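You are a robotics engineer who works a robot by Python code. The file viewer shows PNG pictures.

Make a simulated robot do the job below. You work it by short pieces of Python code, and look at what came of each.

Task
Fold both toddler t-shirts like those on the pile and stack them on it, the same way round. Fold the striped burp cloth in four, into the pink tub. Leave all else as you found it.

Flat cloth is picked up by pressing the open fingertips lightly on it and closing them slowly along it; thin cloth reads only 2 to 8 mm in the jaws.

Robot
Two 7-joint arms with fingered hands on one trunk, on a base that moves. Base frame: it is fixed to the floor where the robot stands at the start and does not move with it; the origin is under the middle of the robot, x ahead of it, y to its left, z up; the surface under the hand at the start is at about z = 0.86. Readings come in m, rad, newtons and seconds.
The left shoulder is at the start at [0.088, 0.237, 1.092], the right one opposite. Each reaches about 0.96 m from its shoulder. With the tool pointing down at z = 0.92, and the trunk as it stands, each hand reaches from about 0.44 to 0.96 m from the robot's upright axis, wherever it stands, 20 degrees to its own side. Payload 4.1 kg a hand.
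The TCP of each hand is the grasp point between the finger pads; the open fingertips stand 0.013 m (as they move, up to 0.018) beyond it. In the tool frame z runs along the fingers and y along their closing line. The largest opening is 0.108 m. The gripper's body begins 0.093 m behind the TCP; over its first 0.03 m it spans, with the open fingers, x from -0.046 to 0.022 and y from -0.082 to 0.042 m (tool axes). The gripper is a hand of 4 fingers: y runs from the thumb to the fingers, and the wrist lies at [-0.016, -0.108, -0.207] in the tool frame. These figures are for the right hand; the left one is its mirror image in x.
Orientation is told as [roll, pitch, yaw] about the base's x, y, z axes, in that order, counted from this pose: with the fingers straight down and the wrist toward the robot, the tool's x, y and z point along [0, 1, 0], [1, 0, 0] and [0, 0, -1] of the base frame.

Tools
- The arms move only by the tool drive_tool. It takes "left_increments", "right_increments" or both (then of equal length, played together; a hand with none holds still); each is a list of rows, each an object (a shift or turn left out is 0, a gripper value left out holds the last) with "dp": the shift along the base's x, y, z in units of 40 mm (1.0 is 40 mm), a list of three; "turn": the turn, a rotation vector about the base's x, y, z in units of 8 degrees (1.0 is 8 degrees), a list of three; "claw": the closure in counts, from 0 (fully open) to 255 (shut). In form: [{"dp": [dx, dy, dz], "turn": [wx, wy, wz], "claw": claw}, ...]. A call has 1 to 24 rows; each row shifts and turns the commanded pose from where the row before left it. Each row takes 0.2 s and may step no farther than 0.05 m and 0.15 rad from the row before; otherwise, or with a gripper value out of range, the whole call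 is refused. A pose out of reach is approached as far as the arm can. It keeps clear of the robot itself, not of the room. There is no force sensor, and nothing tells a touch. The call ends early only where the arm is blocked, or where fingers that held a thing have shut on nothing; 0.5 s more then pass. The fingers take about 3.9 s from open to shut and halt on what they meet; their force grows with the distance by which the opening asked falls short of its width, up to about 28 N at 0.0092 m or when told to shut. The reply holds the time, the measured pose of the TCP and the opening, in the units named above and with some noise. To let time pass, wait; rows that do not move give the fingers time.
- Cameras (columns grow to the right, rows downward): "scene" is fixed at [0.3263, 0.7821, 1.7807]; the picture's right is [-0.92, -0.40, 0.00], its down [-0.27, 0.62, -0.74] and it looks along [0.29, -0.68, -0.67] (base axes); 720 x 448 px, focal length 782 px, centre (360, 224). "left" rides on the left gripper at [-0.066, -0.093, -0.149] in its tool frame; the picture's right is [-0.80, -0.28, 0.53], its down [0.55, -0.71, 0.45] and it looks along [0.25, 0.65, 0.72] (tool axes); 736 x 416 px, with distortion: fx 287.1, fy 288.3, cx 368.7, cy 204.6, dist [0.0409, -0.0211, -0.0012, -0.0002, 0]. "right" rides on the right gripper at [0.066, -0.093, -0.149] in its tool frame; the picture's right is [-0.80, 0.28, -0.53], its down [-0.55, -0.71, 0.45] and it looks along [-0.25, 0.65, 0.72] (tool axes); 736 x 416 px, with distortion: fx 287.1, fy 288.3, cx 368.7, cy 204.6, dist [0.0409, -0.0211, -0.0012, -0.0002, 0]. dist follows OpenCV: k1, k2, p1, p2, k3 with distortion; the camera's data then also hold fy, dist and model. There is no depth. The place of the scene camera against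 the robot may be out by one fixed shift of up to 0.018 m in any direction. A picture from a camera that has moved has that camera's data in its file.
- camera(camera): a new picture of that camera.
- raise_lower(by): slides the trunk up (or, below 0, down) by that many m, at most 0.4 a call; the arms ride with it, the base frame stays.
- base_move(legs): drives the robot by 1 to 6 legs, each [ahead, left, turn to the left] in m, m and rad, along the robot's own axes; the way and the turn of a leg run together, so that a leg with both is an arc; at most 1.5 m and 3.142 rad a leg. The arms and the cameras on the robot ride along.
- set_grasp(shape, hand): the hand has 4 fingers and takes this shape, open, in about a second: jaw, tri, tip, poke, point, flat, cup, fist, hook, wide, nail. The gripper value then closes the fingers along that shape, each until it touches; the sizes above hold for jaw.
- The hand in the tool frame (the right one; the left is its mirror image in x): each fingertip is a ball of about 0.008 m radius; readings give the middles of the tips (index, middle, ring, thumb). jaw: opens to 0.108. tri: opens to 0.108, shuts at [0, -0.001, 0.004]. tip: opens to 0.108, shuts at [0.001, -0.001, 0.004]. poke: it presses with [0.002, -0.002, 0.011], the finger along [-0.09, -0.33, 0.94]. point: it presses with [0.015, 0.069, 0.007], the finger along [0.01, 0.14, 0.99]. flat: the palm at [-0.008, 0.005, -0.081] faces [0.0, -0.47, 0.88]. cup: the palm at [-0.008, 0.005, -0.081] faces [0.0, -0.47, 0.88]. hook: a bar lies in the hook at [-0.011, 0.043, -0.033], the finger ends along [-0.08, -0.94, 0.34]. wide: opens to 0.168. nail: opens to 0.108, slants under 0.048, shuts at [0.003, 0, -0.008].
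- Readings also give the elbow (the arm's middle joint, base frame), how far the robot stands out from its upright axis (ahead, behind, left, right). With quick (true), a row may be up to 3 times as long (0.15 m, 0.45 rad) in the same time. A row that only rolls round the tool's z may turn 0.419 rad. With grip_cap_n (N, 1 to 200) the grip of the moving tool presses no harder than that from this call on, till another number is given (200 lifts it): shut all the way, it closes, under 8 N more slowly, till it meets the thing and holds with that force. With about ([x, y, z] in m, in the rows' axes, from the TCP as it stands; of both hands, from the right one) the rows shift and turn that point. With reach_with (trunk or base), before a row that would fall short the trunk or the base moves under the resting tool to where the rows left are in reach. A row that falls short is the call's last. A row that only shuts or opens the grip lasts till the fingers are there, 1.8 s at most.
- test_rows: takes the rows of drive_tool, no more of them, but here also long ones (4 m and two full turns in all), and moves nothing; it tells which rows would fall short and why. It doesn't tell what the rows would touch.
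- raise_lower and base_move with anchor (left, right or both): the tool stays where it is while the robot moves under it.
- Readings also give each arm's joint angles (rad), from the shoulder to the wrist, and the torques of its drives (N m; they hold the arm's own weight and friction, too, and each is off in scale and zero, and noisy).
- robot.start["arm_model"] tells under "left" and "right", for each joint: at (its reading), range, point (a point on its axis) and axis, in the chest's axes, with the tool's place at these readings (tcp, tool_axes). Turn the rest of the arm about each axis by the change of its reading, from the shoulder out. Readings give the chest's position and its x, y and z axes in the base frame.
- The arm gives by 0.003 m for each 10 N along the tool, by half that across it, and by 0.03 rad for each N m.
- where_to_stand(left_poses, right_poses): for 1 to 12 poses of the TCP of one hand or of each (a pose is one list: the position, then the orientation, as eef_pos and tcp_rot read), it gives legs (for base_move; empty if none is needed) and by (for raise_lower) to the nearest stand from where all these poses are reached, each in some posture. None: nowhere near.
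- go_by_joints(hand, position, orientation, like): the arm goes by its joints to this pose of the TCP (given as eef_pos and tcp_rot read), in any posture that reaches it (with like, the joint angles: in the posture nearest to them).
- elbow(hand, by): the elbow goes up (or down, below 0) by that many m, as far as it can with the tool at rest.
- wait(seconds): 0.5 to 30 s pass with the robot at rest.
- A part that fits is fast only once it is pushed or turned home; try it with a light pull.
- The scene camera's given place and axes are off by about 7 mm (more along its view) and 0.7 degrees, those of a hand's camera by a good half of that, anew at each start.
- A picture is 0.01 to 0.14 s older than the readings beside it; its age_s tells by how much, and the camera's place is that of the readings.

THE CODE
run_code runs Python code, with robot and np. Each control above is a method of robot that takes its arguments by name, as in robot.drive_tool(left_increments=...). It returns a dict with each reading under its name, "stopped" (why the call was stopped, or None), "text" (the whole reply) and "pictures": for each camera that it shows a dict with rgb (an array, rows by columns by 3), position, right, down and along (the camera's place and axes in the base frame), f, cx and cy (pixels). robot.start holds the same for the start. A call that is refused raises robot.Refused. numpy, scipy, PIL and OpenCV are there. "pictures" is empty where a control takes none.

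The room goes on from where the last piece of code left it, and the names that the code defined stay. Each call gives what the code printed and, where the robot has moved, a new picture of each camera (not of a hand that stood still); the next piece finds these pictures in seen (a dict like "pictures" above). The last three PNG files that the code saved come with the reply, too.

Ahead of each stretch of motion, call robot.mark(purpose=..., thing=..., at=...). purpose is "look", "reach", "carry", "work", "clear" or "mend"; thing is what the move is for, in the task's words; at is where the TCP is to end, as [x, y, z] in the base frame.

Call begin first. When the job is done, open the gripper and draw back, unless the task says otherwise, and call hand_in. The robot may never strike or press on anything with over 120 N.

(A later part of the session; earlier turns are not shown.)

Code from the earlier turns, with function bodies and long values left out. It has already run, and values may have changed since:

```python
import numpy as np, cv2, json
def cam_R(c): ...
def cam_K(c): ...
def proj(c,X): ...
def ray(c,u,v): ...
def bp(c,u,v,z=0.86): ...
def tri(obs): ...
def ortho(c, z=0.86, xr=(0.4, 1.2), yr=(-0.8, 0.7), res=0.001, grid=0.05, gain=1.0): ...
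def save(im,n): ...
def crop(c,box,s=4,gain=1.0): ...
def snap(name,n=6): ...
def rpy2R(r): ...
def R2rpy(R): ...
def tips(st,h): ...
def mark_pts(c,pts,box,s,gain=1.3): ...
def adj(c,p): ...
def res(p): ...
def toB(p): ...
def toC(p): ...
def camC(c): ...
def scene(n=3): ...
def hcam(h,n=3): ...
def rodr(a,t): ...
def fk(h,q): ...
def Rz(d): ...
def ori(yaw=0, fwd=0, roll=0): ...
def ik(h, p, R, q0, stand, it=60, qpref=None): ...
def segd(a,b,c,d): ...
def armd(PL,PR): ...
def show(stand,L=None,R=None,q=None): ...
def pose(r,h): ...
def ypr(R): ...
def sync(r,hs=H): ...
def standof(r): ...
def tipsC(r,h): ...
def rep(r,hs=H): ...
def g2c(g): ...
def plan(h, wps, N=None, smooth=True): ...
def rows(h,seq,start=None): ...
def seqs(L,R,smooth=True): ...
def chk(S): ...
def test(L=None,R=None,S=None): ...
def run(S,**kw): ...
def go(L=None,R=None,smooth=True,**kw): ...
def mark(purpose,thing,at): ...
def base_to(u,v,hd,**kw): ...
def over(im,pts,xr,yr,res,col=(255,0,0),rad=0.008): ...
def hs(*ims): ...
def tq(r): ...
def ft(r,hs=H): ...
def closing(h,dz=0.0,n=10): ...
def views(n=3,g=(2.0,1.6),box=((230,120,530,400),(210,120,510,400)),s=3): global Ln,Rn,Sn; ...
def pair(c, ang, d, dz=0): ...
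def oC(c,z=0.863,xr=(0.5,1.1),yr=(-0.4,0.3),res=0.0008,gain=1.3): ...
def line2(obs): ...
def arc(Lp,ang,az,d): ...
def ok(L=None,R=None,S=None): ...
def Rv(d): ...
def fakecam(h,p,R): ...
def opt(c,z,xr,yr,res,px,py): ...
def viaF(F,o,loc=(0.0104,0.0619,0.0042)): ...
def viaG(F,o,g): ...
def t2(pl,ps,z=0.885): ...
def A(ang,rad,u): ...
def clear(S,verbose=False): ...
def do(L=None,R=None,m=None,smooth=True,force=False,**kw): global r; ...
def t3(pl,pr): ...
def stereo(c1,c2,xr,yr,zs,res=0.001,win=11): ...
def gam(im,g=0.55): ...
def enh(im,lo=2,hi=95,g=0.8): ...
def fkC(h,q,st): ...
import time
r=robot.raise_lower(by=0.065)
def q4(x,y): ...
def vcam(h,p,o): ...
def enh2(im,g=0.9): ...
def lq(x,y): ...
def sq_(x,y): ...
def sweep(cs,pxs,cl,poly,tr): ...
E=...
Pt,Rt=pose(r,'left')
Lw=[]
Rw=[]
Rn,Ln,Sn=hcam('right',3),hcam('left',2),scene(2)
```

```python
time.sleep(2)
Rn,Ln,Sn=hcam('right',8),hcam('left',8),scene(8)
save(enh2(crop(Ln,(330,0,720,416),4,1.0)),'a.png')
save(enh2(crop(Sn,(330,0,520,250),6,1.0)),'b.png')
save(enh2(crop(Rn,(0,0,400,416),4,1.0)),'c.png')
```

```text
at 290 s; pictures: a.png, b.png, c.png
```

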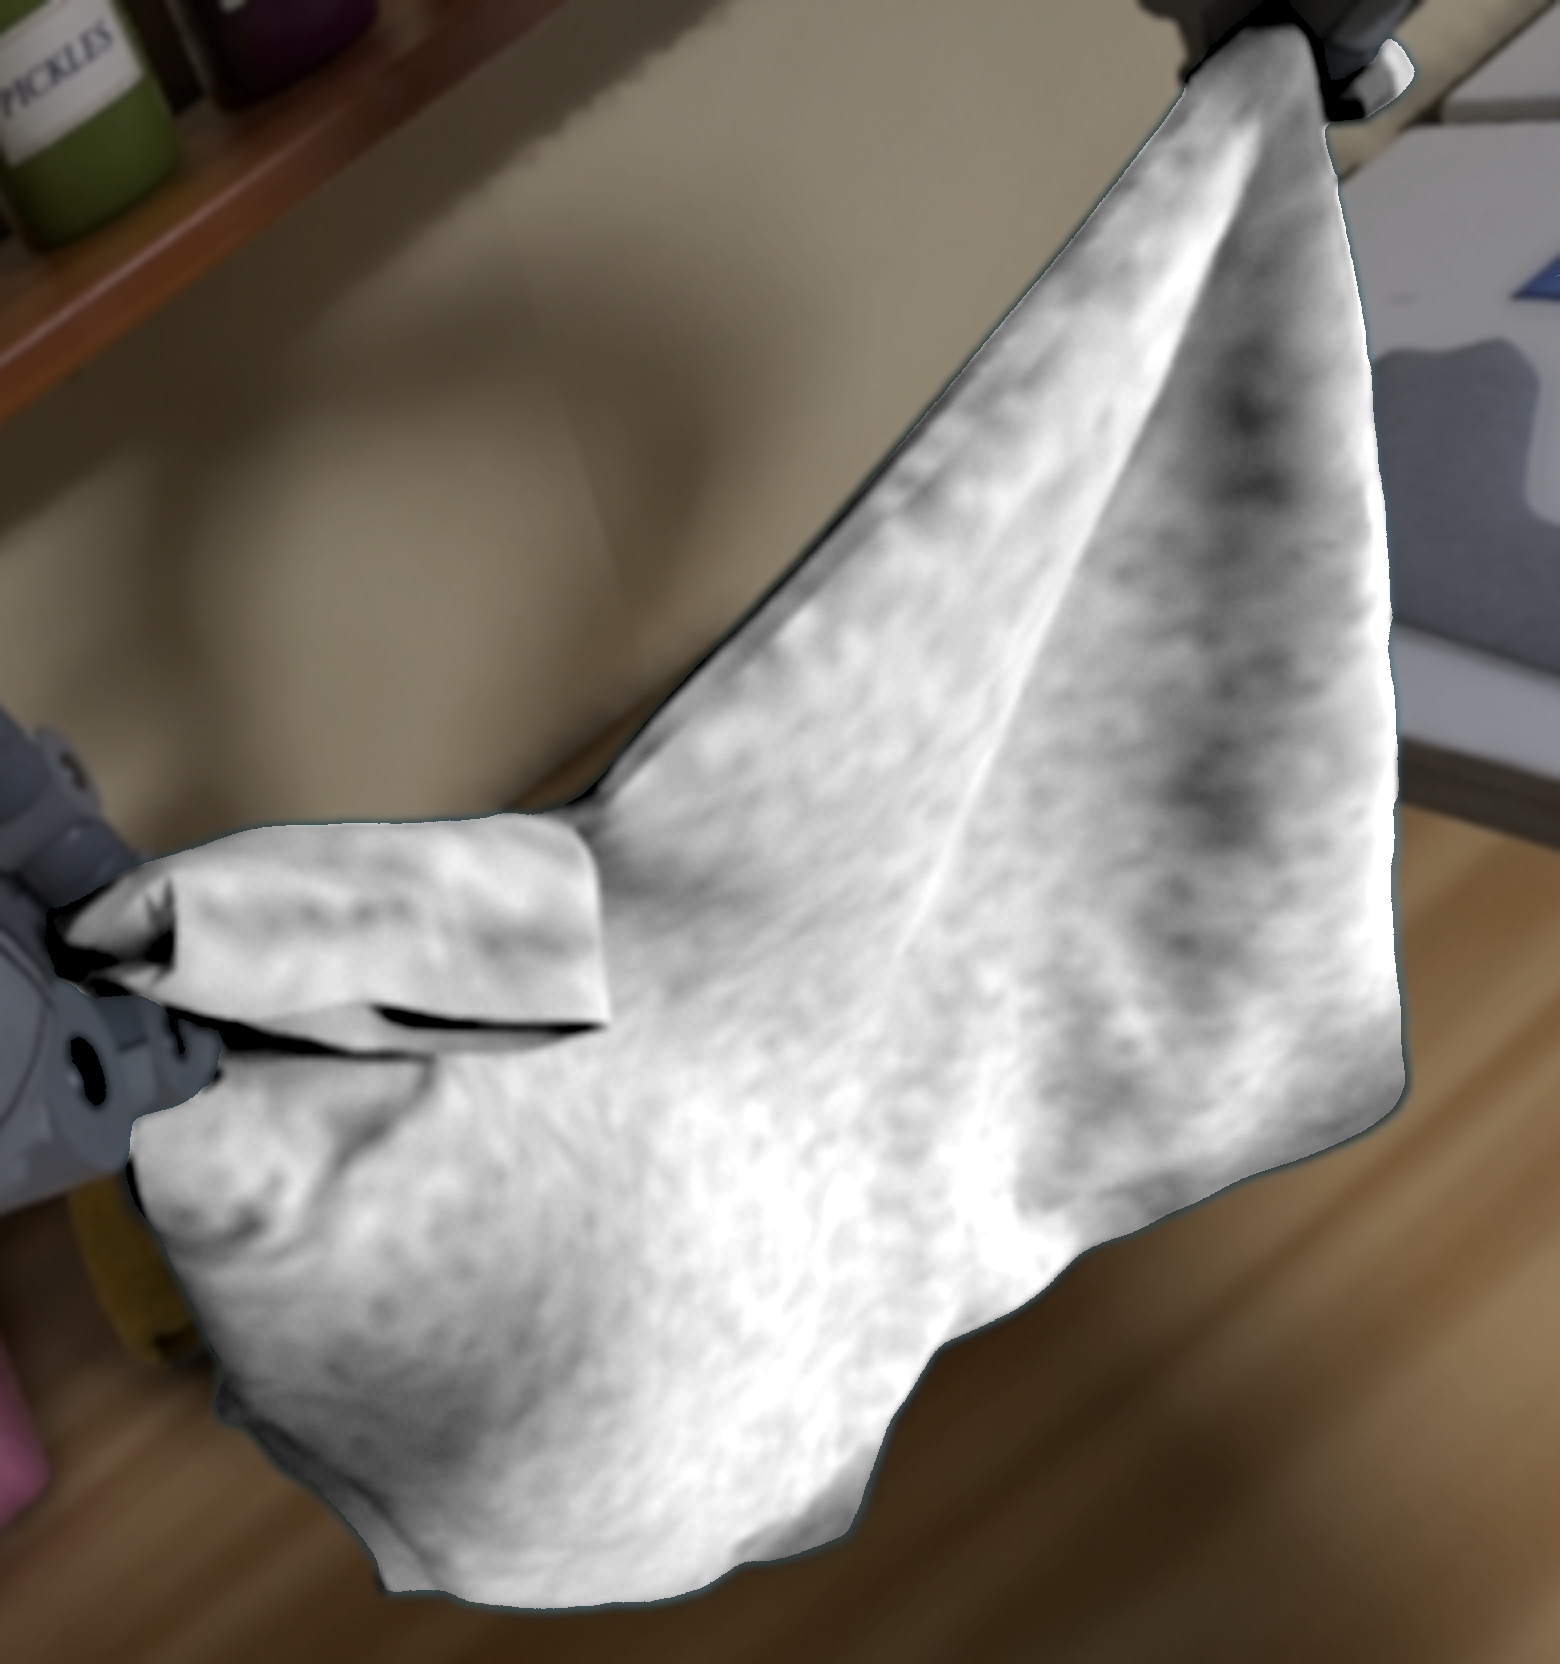

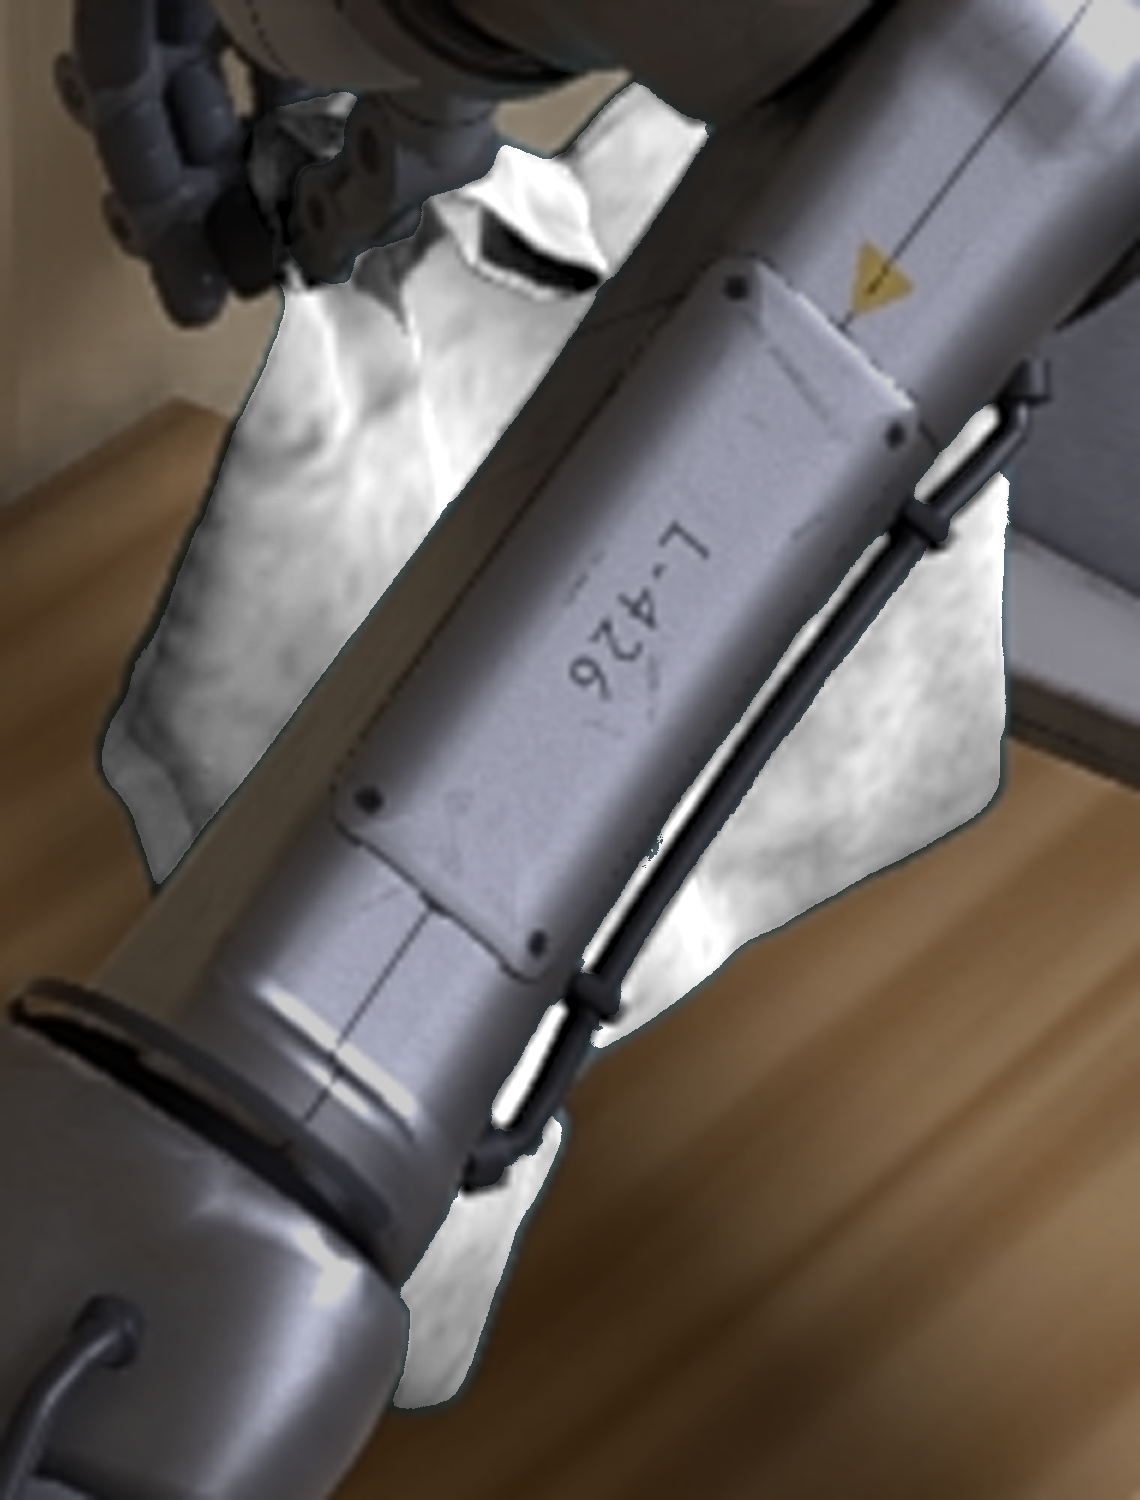

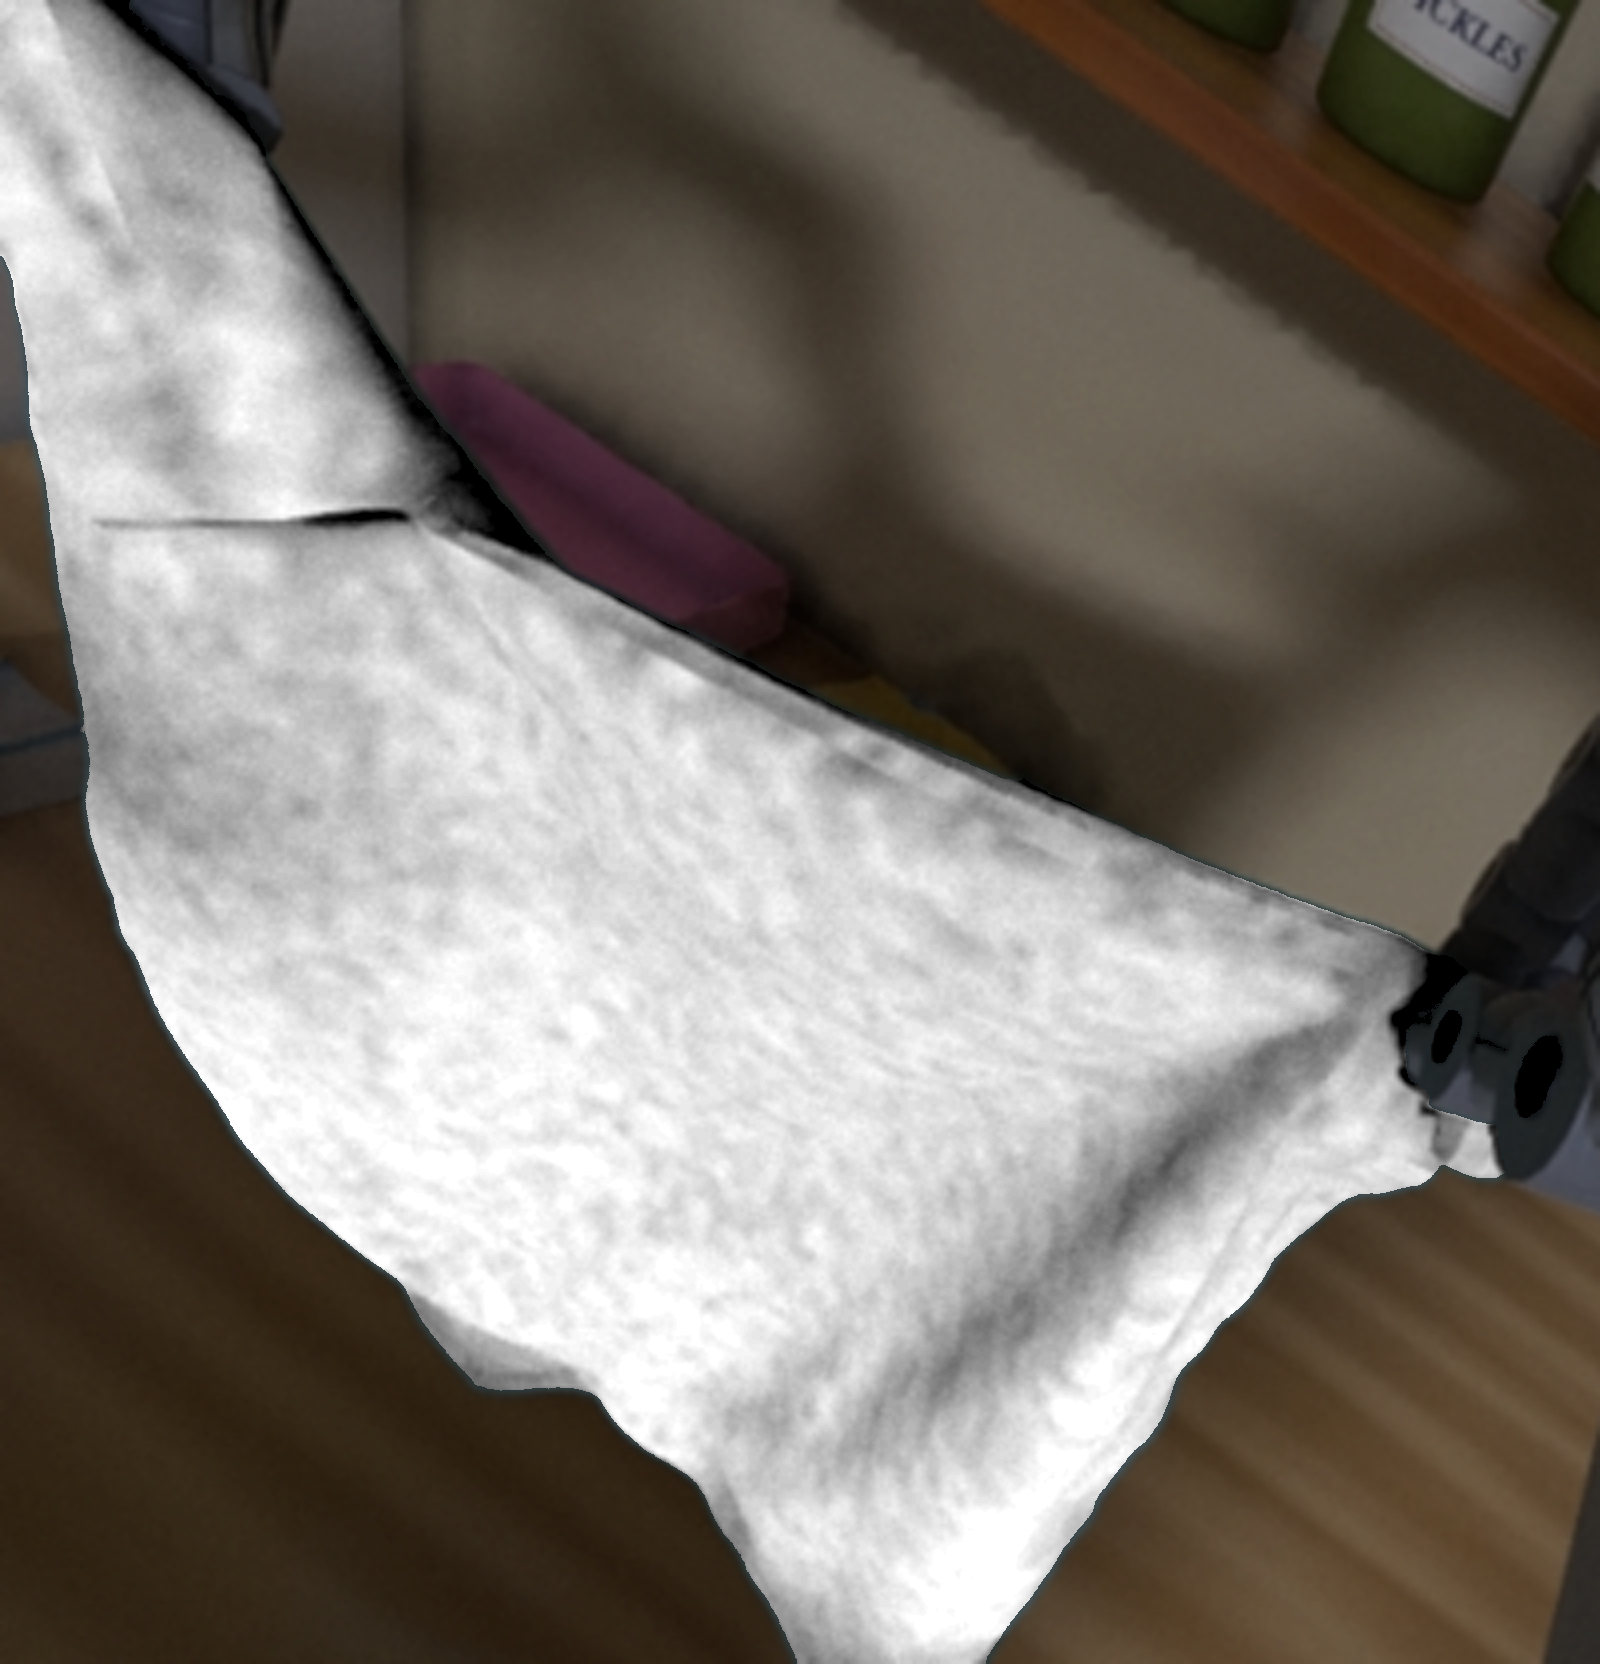

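```python
def lq(x,y): return (330+x/4,y/4)
def sq_(x,y): return (330+x/6,y/6)
def rq(x,y): return (x/4,y/4)
for n,obs in [('low hem',[(Ln,*lq(1402,1100)),(Sn,*sq_(998,800))]),('collar up',[(Ln,*lq(218,1415)),(Sn,*sq_(102,760))]),('collar low',[(Ln,*lq(385,1590)),(Sn,*sq_(157,885))]),
  ('sleeve low',[(Ln,*lq(850,1530)),(Rn,*rq(475,1385))]),('sleeve low S',[(Sn,*sq_(455,1400)),(Rn,*rq(475,1385))]),('armpit up',[(Ln,*lq(590,805)),(Rn,*rq(420,520))]),('cuff under',[(Ln,*lq(608,1025)),(Sn,*sq_(603,280)),(Rn,*rq(95,522))]),('armpit low',[(Ln,*lq(940,1348)),(Rn,*rq(595,1395))]),('seam low',[(Ln,*lq(1082,1252)),(Rn,*rq(700,1482)),(Sn,*sq_(745,945))])]:
    p,e=tri(obs); print(n,np.round(p,3),np.round(e,1).tolist())
```

```text
low hem [ 0.607 -0.124  1.033] [[1.4, 0.0], [-0.6, 0.1]]
collar up [0.667 0.177 1.183] [[-1.7, -1.8], [1.2, 1.1]]
collar low [0.643 0.173 1.152] [[-12.5, -11.0], [8.2, 5.1]]
sleeve low [0.648 0.054 0.929] [[0.4, 0.3], [0.4, -0.4]]
sleeve low S [0.65  0.058 0.917] [[-0.3, -0.1], [-0.3, 0.5]]
armpit up [0.637 0.054 1.289] [[-0.5, -0.6], [-0.5, 0.6]]
cuff under [0.61  0.079 1.28 ] [[-0.2, -1.5], [-0.1, 0.5], [-1.0, 0.0]]
armpit low [0.645 0.005 0.999] [[1.5, 1.2], [1.4, -1.5]]
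seam low [ 0.633 -0.041  1.02 ] [[2.0, -0.2], [-0.4, 0.1], [-1.2, 0.1]]
at 290 s; pictures: none, as the robot has not moved
```

```python
vL,vR=-0.015,-0.288
def both(row,u,z,lo,ro,du=0.0,dz=0.025): return (row,(u+du,vL,z),lo,None),(row,(u-du,vR,z-dz),ro,None)
W=[both(12,0.56,1.295,(-18,5,-5),(8,2,5)),both(14,0.562,1.285,(-18,5,-5),(8,2,5)),both(17,0.585,1.245,(-18,5,-5),(8,3,5)),
   both(22,0.675,1.17,(-16,4,-4),(8,4,5),0.003,0.022),both(28,0.795,1.07,(-14,3,-3),(8,3,4),0.007,0.018),both(34,0.895,0.99,(-12,0,-2),(8,0,3),0.011,0.013)]
do(L=[w[0] for w in W],R=[w[1] for w in W],m=('work','teal t-shirt'))
Rn,Ln,Sn=hcam('right',4),hcam('left',3),scene(4)
def oT(c,g,z=0.866): return gam(ortho(c,z,(0.5,0.98),(-0.38,0.14),0.0006,gain=g),0.7)
save(hs(oT(Sn,1.3),oT(Ln,1.4)),'o.png'); save(oT(Rn,1.9),'p.png')
```

```text
NOT RUN: right hand would fall short: row 24 (row 24: joint 7 at its end (1 is at the shoulder); short by 0.003 m and 0.0 rad; another posture of the arm reach []
at 290 s; pictures: scene, o.png, p.png
```

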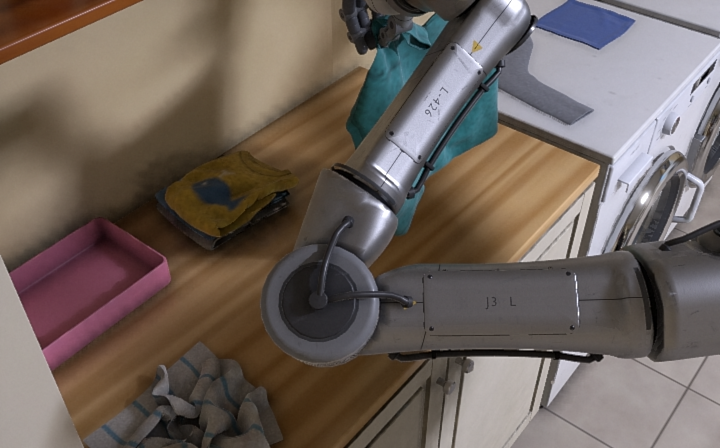

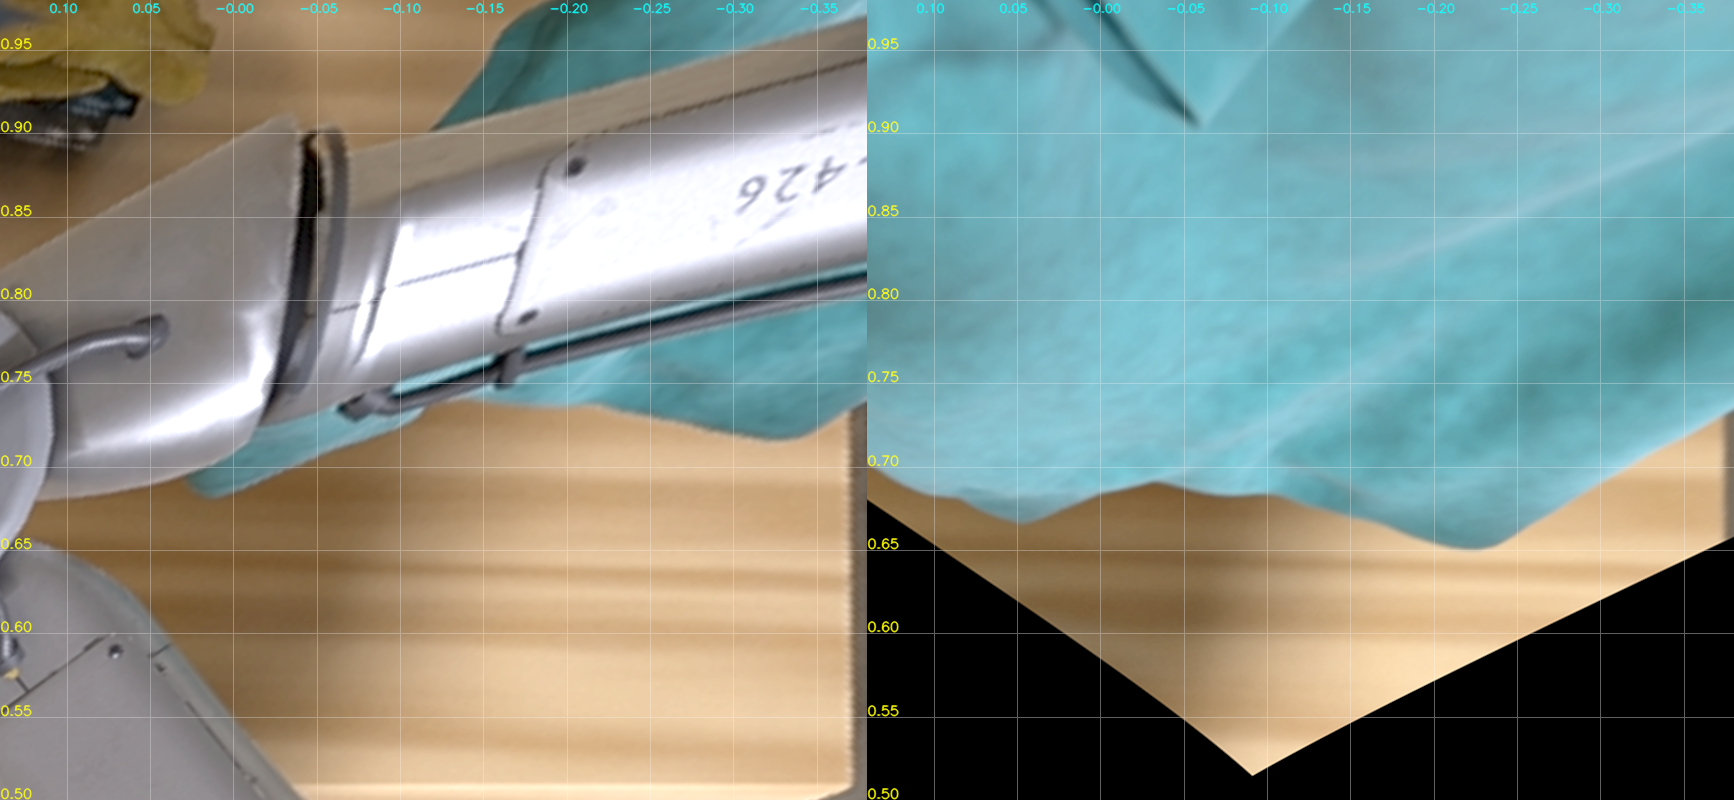

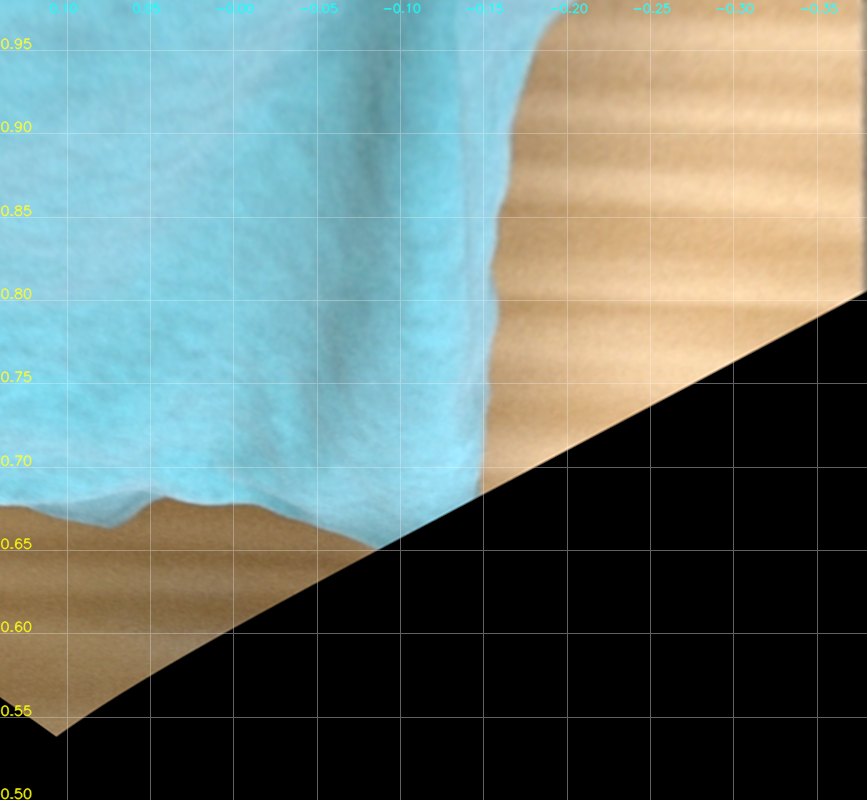

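```python
mark('carry','teal t-shirt',(0.66,-0.01,1.30))
r=base_to(0.065,-0.145,0)
W=[both(8,0.57,1.295,(-14,5,-5),(6,2,5)),both(10,0.568,1.283,(-14,5,-5),(6,2,5)),both(13,0.588,1.245,(-14,5,-5),(6,3,5)),
   both(18,0.675,1.17,(-12,4,-4),(4,4,5),0.003,0.022),both(24,0.795,1.07,(-10,3,-3),(2,3,4),0.007,0.018),both(30,0.895,0.99,(-8,2,-2),(0,2,3),0.011,0.013)]
if do(L=[w[0] for w in W],R=[w[1] for w in W],m=('work','teal t-shirt')):
    Rn,Ln,Sn=hcam('right',4),hcam('left',3),scene(4)
    save(hs(oT(Sn,1.3),oT(Ln,1.4)),'o.png'); save(oT(Rn,1.9),'p.png')
```

```text
t 292.2 stopped: None stand [ 0.07  -0.141  0.201  1.255]
  left [ 0.6615 -0.009   1.2976] [-16.1  15.1  -8. ] d [0. 0. 0.] gap 0.0007 tipz [1.2896 1.2872 1.2865 1.29  ] q [ 1.2   0.99 -0.49  2.3   1.12 -1.6   1.12] elb [0.45 0.34 1.26]
  right [ 0.6612 -0.2791  1.3154] [ 9.7 14.9  8.3] d [0. 0. 0.] gap 0.0032 tipz [1.3069 1.3044 1.303  1.3071] q [ 2.09  1.35 -1.57  1.94 -1.64  0.96 -2.1 ] elb [ 0.35 -0.64  1.48]
t 300.8 stopped: None stand [ 0.07  -0.141  0.201  1.254]
  left [ 0.907  -0.0145  0.9895] [-8.1  2.1 -2.1] d [ 1.   0.5 -0.5] gap 0.0007 tipz [0.9777 0.9784 0.9802 0.9813] q [ 1.16  0.6  -1.03  1.31  0.8  -1.08  0.84] elb [0.51 0.22 1.16]
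  right [ 0.8848 -0.2872  0.9768] [0.1 2.2 2.8] d [ 0.8  0.8 -0.2] gap 0.0006 tipz [0.9644 0.9644 0.9677 0.9692] q [ 1.56  0.74 -1.71  1.09 -1.78  0.7  -2.24] elb [ 0.52 -0.51  1.3 ]
at 301 s; pictures: scene, right, left, o.png, p.png
```

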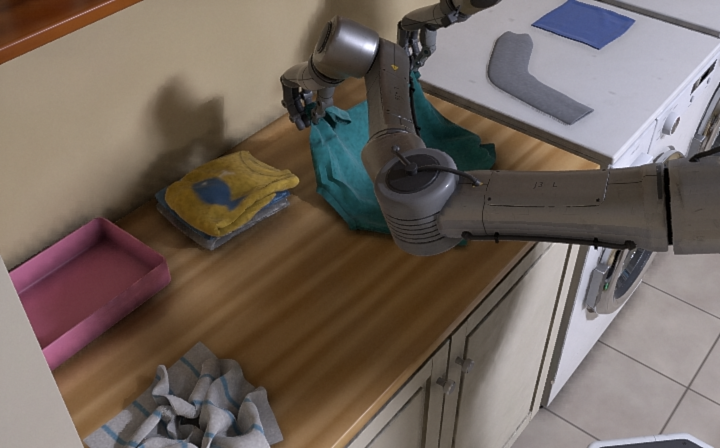

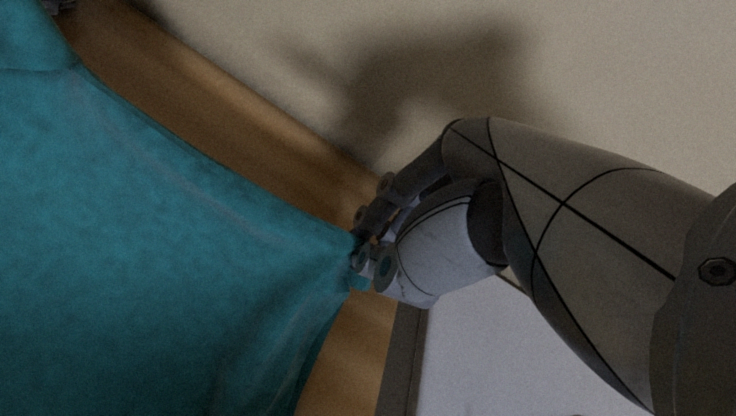

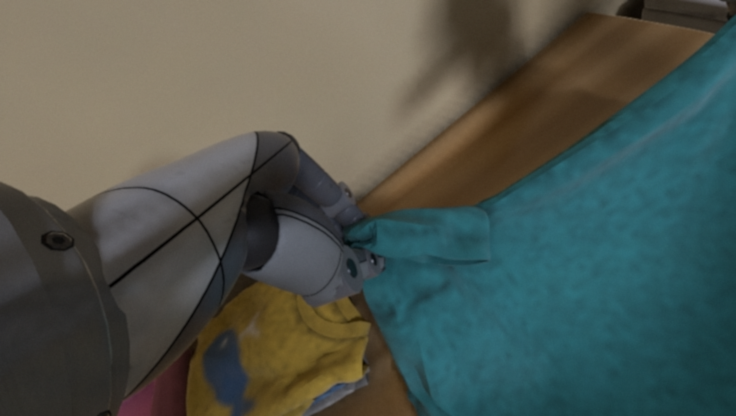

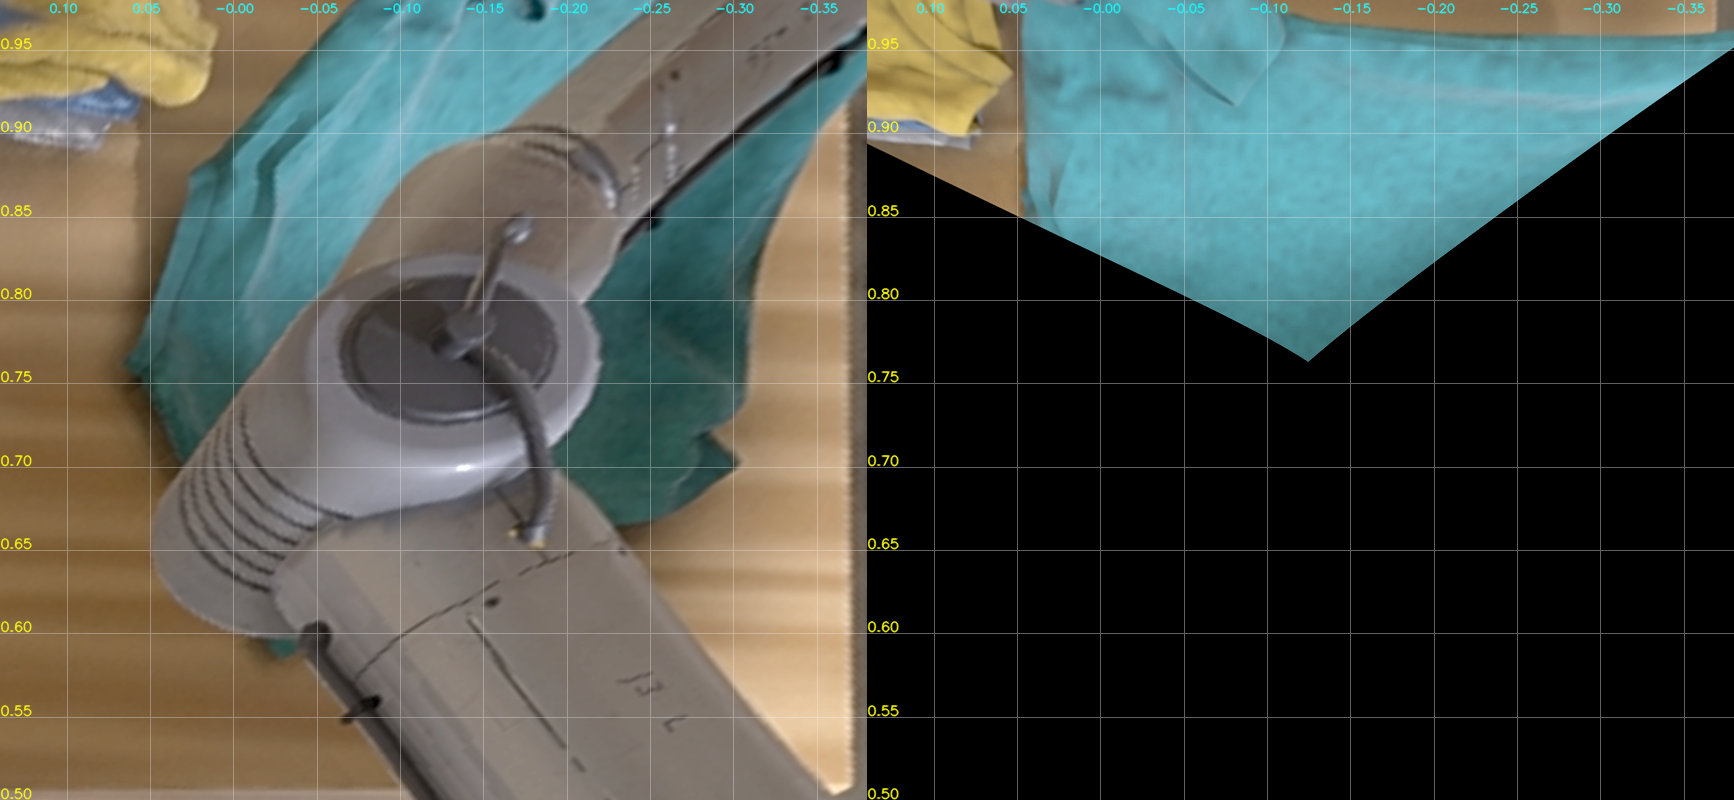

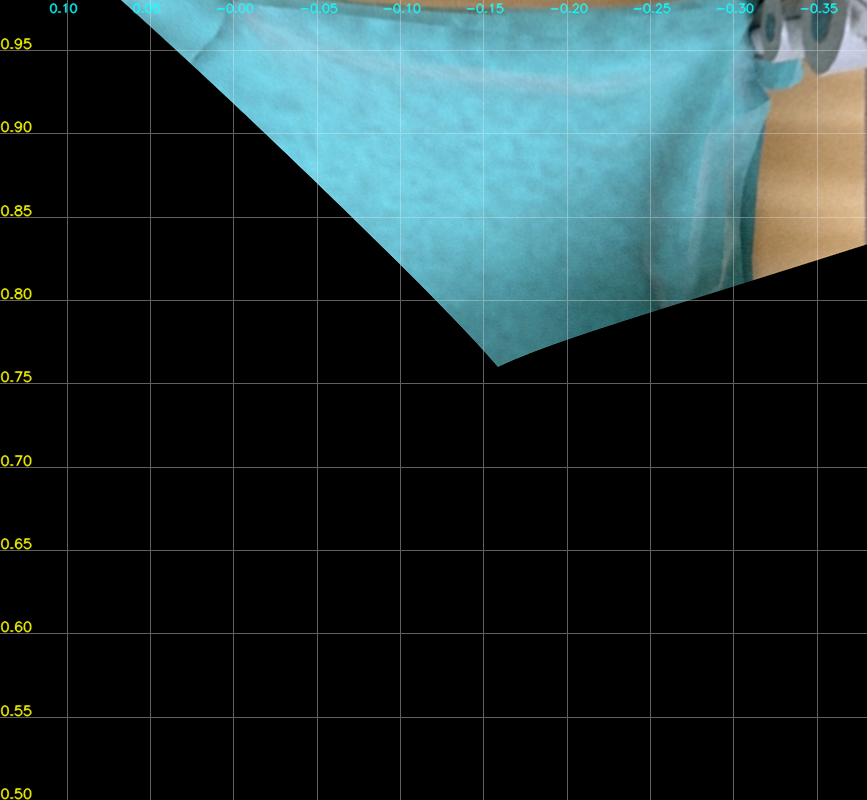

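```python
do(L=[(4,(0.897,vL,0.952),(-8,4,-2),None),(8,(0.852,vL,0.937),(-8,10,-2),None),(13,(0.815,vL,0.897),(-8,17,-2),None)],
   R=[(4,(0.893,vR,0.93),(0,3,3),None),(8,(0.862,vR,0.92),(0,8,3),None),(13,(0.837,vR,0.895),(0,14,3),None)],m=('work','teal t-shirt'))
Rn,Ln,Sn=hcam('right',6),hcam('left',3),scene(4)
save(hs(oT(Sn,1.3,0.872),oT(Ln,1.4,0.872)),'o.png'); save(oT(Rn,1.9,0.872),'p.png')
```

```text
t 304.7 stopped: None stand [ 0.07  -0.141  0.201  1.255]
  left [ 0.8157 -0.0145  0.8966] [-8.2 16.8 -2. ] d [ 0.7  0.5 -0.4] gap 0.0006 tipz [0.8884 0.8874 0.8884 0.8887] q [ 0.78  0.67 -1.04  1.67  0.17 -0.97  1.19] elb [0.42 0.28 1.06]
  right [ 0.8382 -0.287   0.8947] [ 0.1 13.8  3. ] d [ 1.2  1.  -0.3] gap 0.0005 tipz [0.8846 0.8838 0.8859 0.8872] q [ 1.45  0.77 -1.74  1.43 -2.53  0.74 -1.52] elb [ 0.51 -0.53  1.27]
at 305 s; pictures: scene, right, left, o.png, p.png
```

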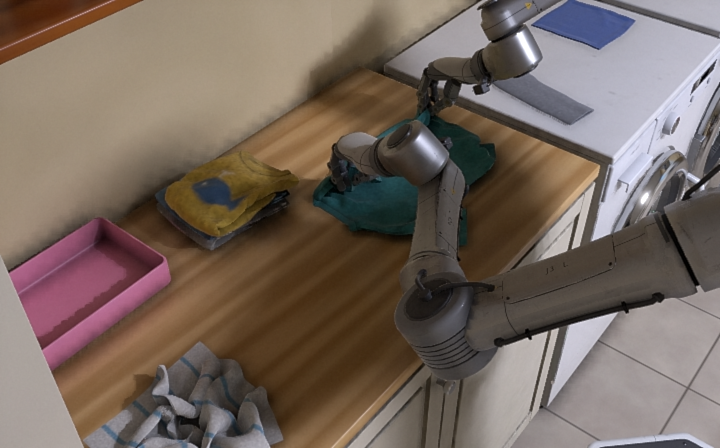

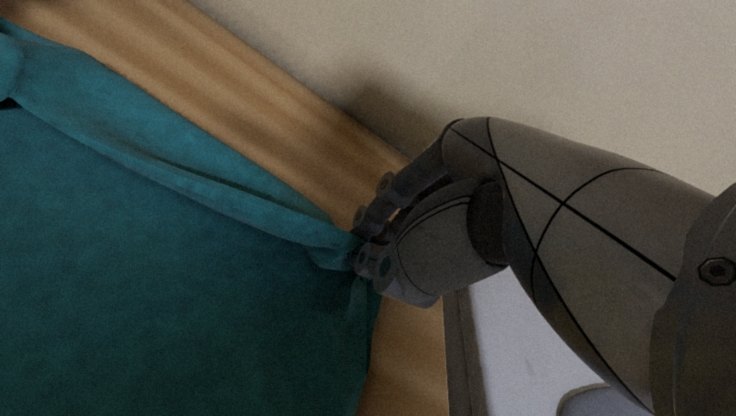

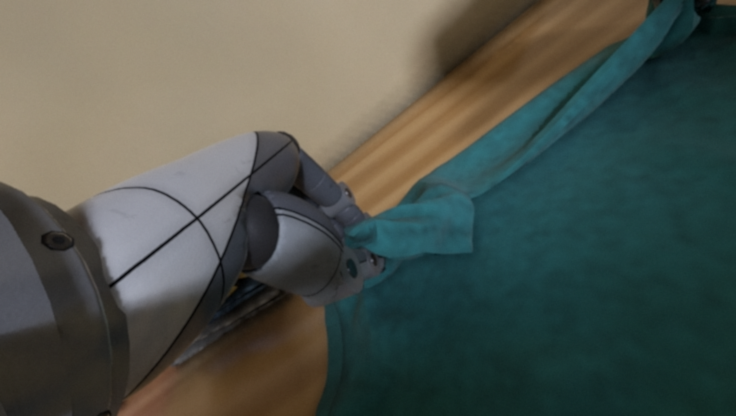

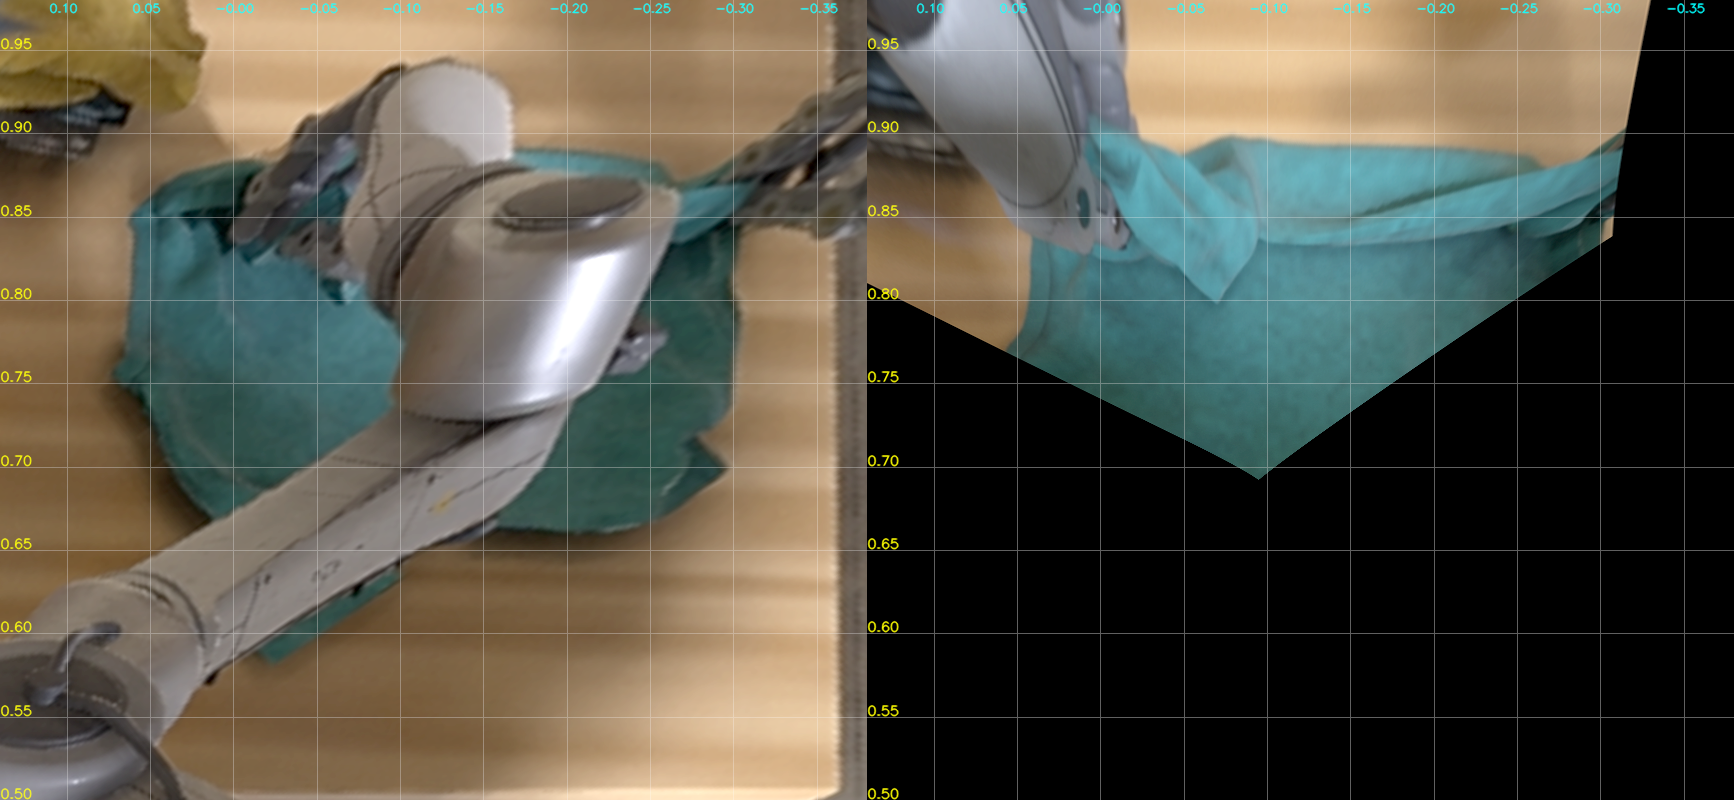

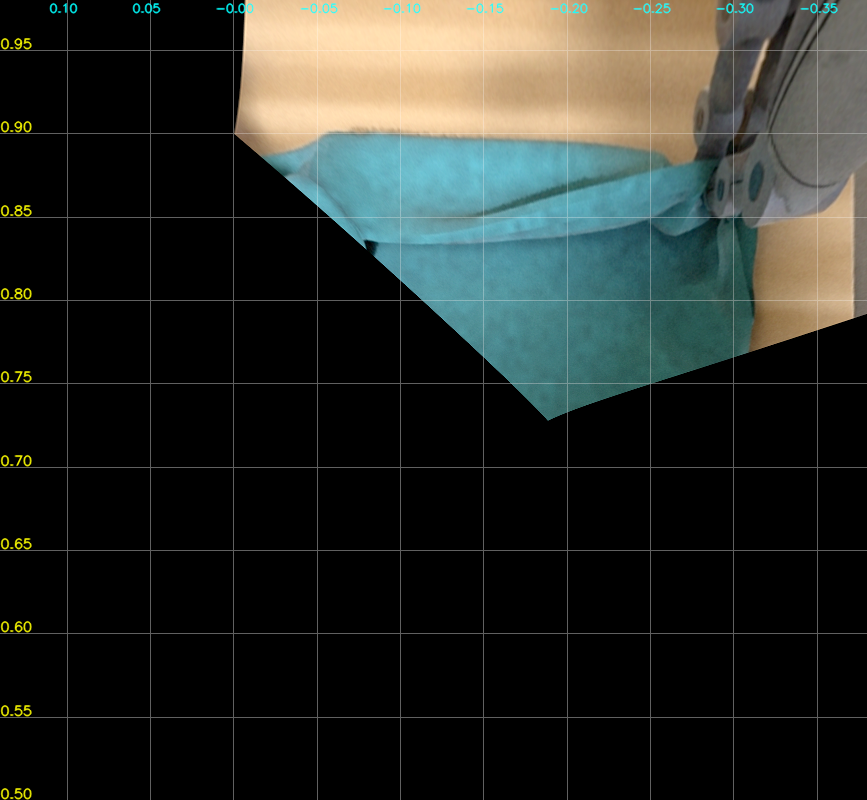

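```python
do(L=[(3,(0.797,vL+0.002,0.892),None,None)],R=[(3,(0.817,vR-0.001,0.89),(-4,13,3),None)],m=('work','teal t-shirt'))
do(L=[(5,(0.790,vL+0.002,0.897),None,0.04),(9,(0.785,vL+0.002,0.95),(-8,12,0),0.05),(15,(0.70,0.03,1.03),(-12,3,0),None)],
   R=[(5,(0.812,vR-0.001,0.894),None,0.03),(9,(0.808,vR-0.001,0.945),(0,8,0),0.045),(15,(0.70,-0.30,1.03),(8,0,0),0.05)],m=('clear','teal t-shirt'))
Rn,Ln,Sn=hcam('right',8),hcam('left',4),scene(4)
save(hs(oT(Ln,1.4,0.868),oT(Rn,1.9,0.868)),'o.png'); save(oT(Sn,1.3,0.868),'p.png')
```

```text
t 305.8 stopped: None stand [ 0.07  -0.141  0.201  1.255]
  left [ 0.7972 -0.0116  0.8922] [-8.2 16.8 -2. ] d [0.2 1.4 0.2] gap 0.0006 tipz [0.884  0.883  0.884  0.8843] q [ 0.74  0.69 -1.04  1.73  0.13 -0.99  1.21] elb [0.41 0.29 1.05]
  right [ 0.8177 -0.2878  0.8895] [-3.9 13.2  3. ] d [ 0.7  1.2 -0.5] gap 0.0005 tipz [0.8793 0.8785 0.8807 0.882 ] q [ 1.45  0.77 -1.74  1.5  -2.55  0.85 -1.42] elb [ 0.51 -0.53  1.27]
t 310.1 stopped: None stand [ 0.07  -0.141  0.201  1.254]
  left [0.7001 0.0312 1.0302] [-12.1   3.    0.2] d [0.1 1.2 0.2] gap 0.0502 tipz [1.0195 1.0204 1.0241 1.0183] q [ 0.91  0.98 -0.93  2.2   0.71 -1.38  1.11] elb [0.42 0.36 1.16]
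  right [ 0.6995 -0.2998  1.0301] [8.1 0.1 0. ] d [-0.5  0.2  0.1] gap 0.0478 tipz [1.0187 1.0181 1.0212 1.0188] q [ 1.75  1.07 -1.8   1.86 -1.99  0.85 -1.89] elb [ 0.45 -0.59  1.4 ]
at 310 s; pictures: scene, right, left, o.png, p.png
```

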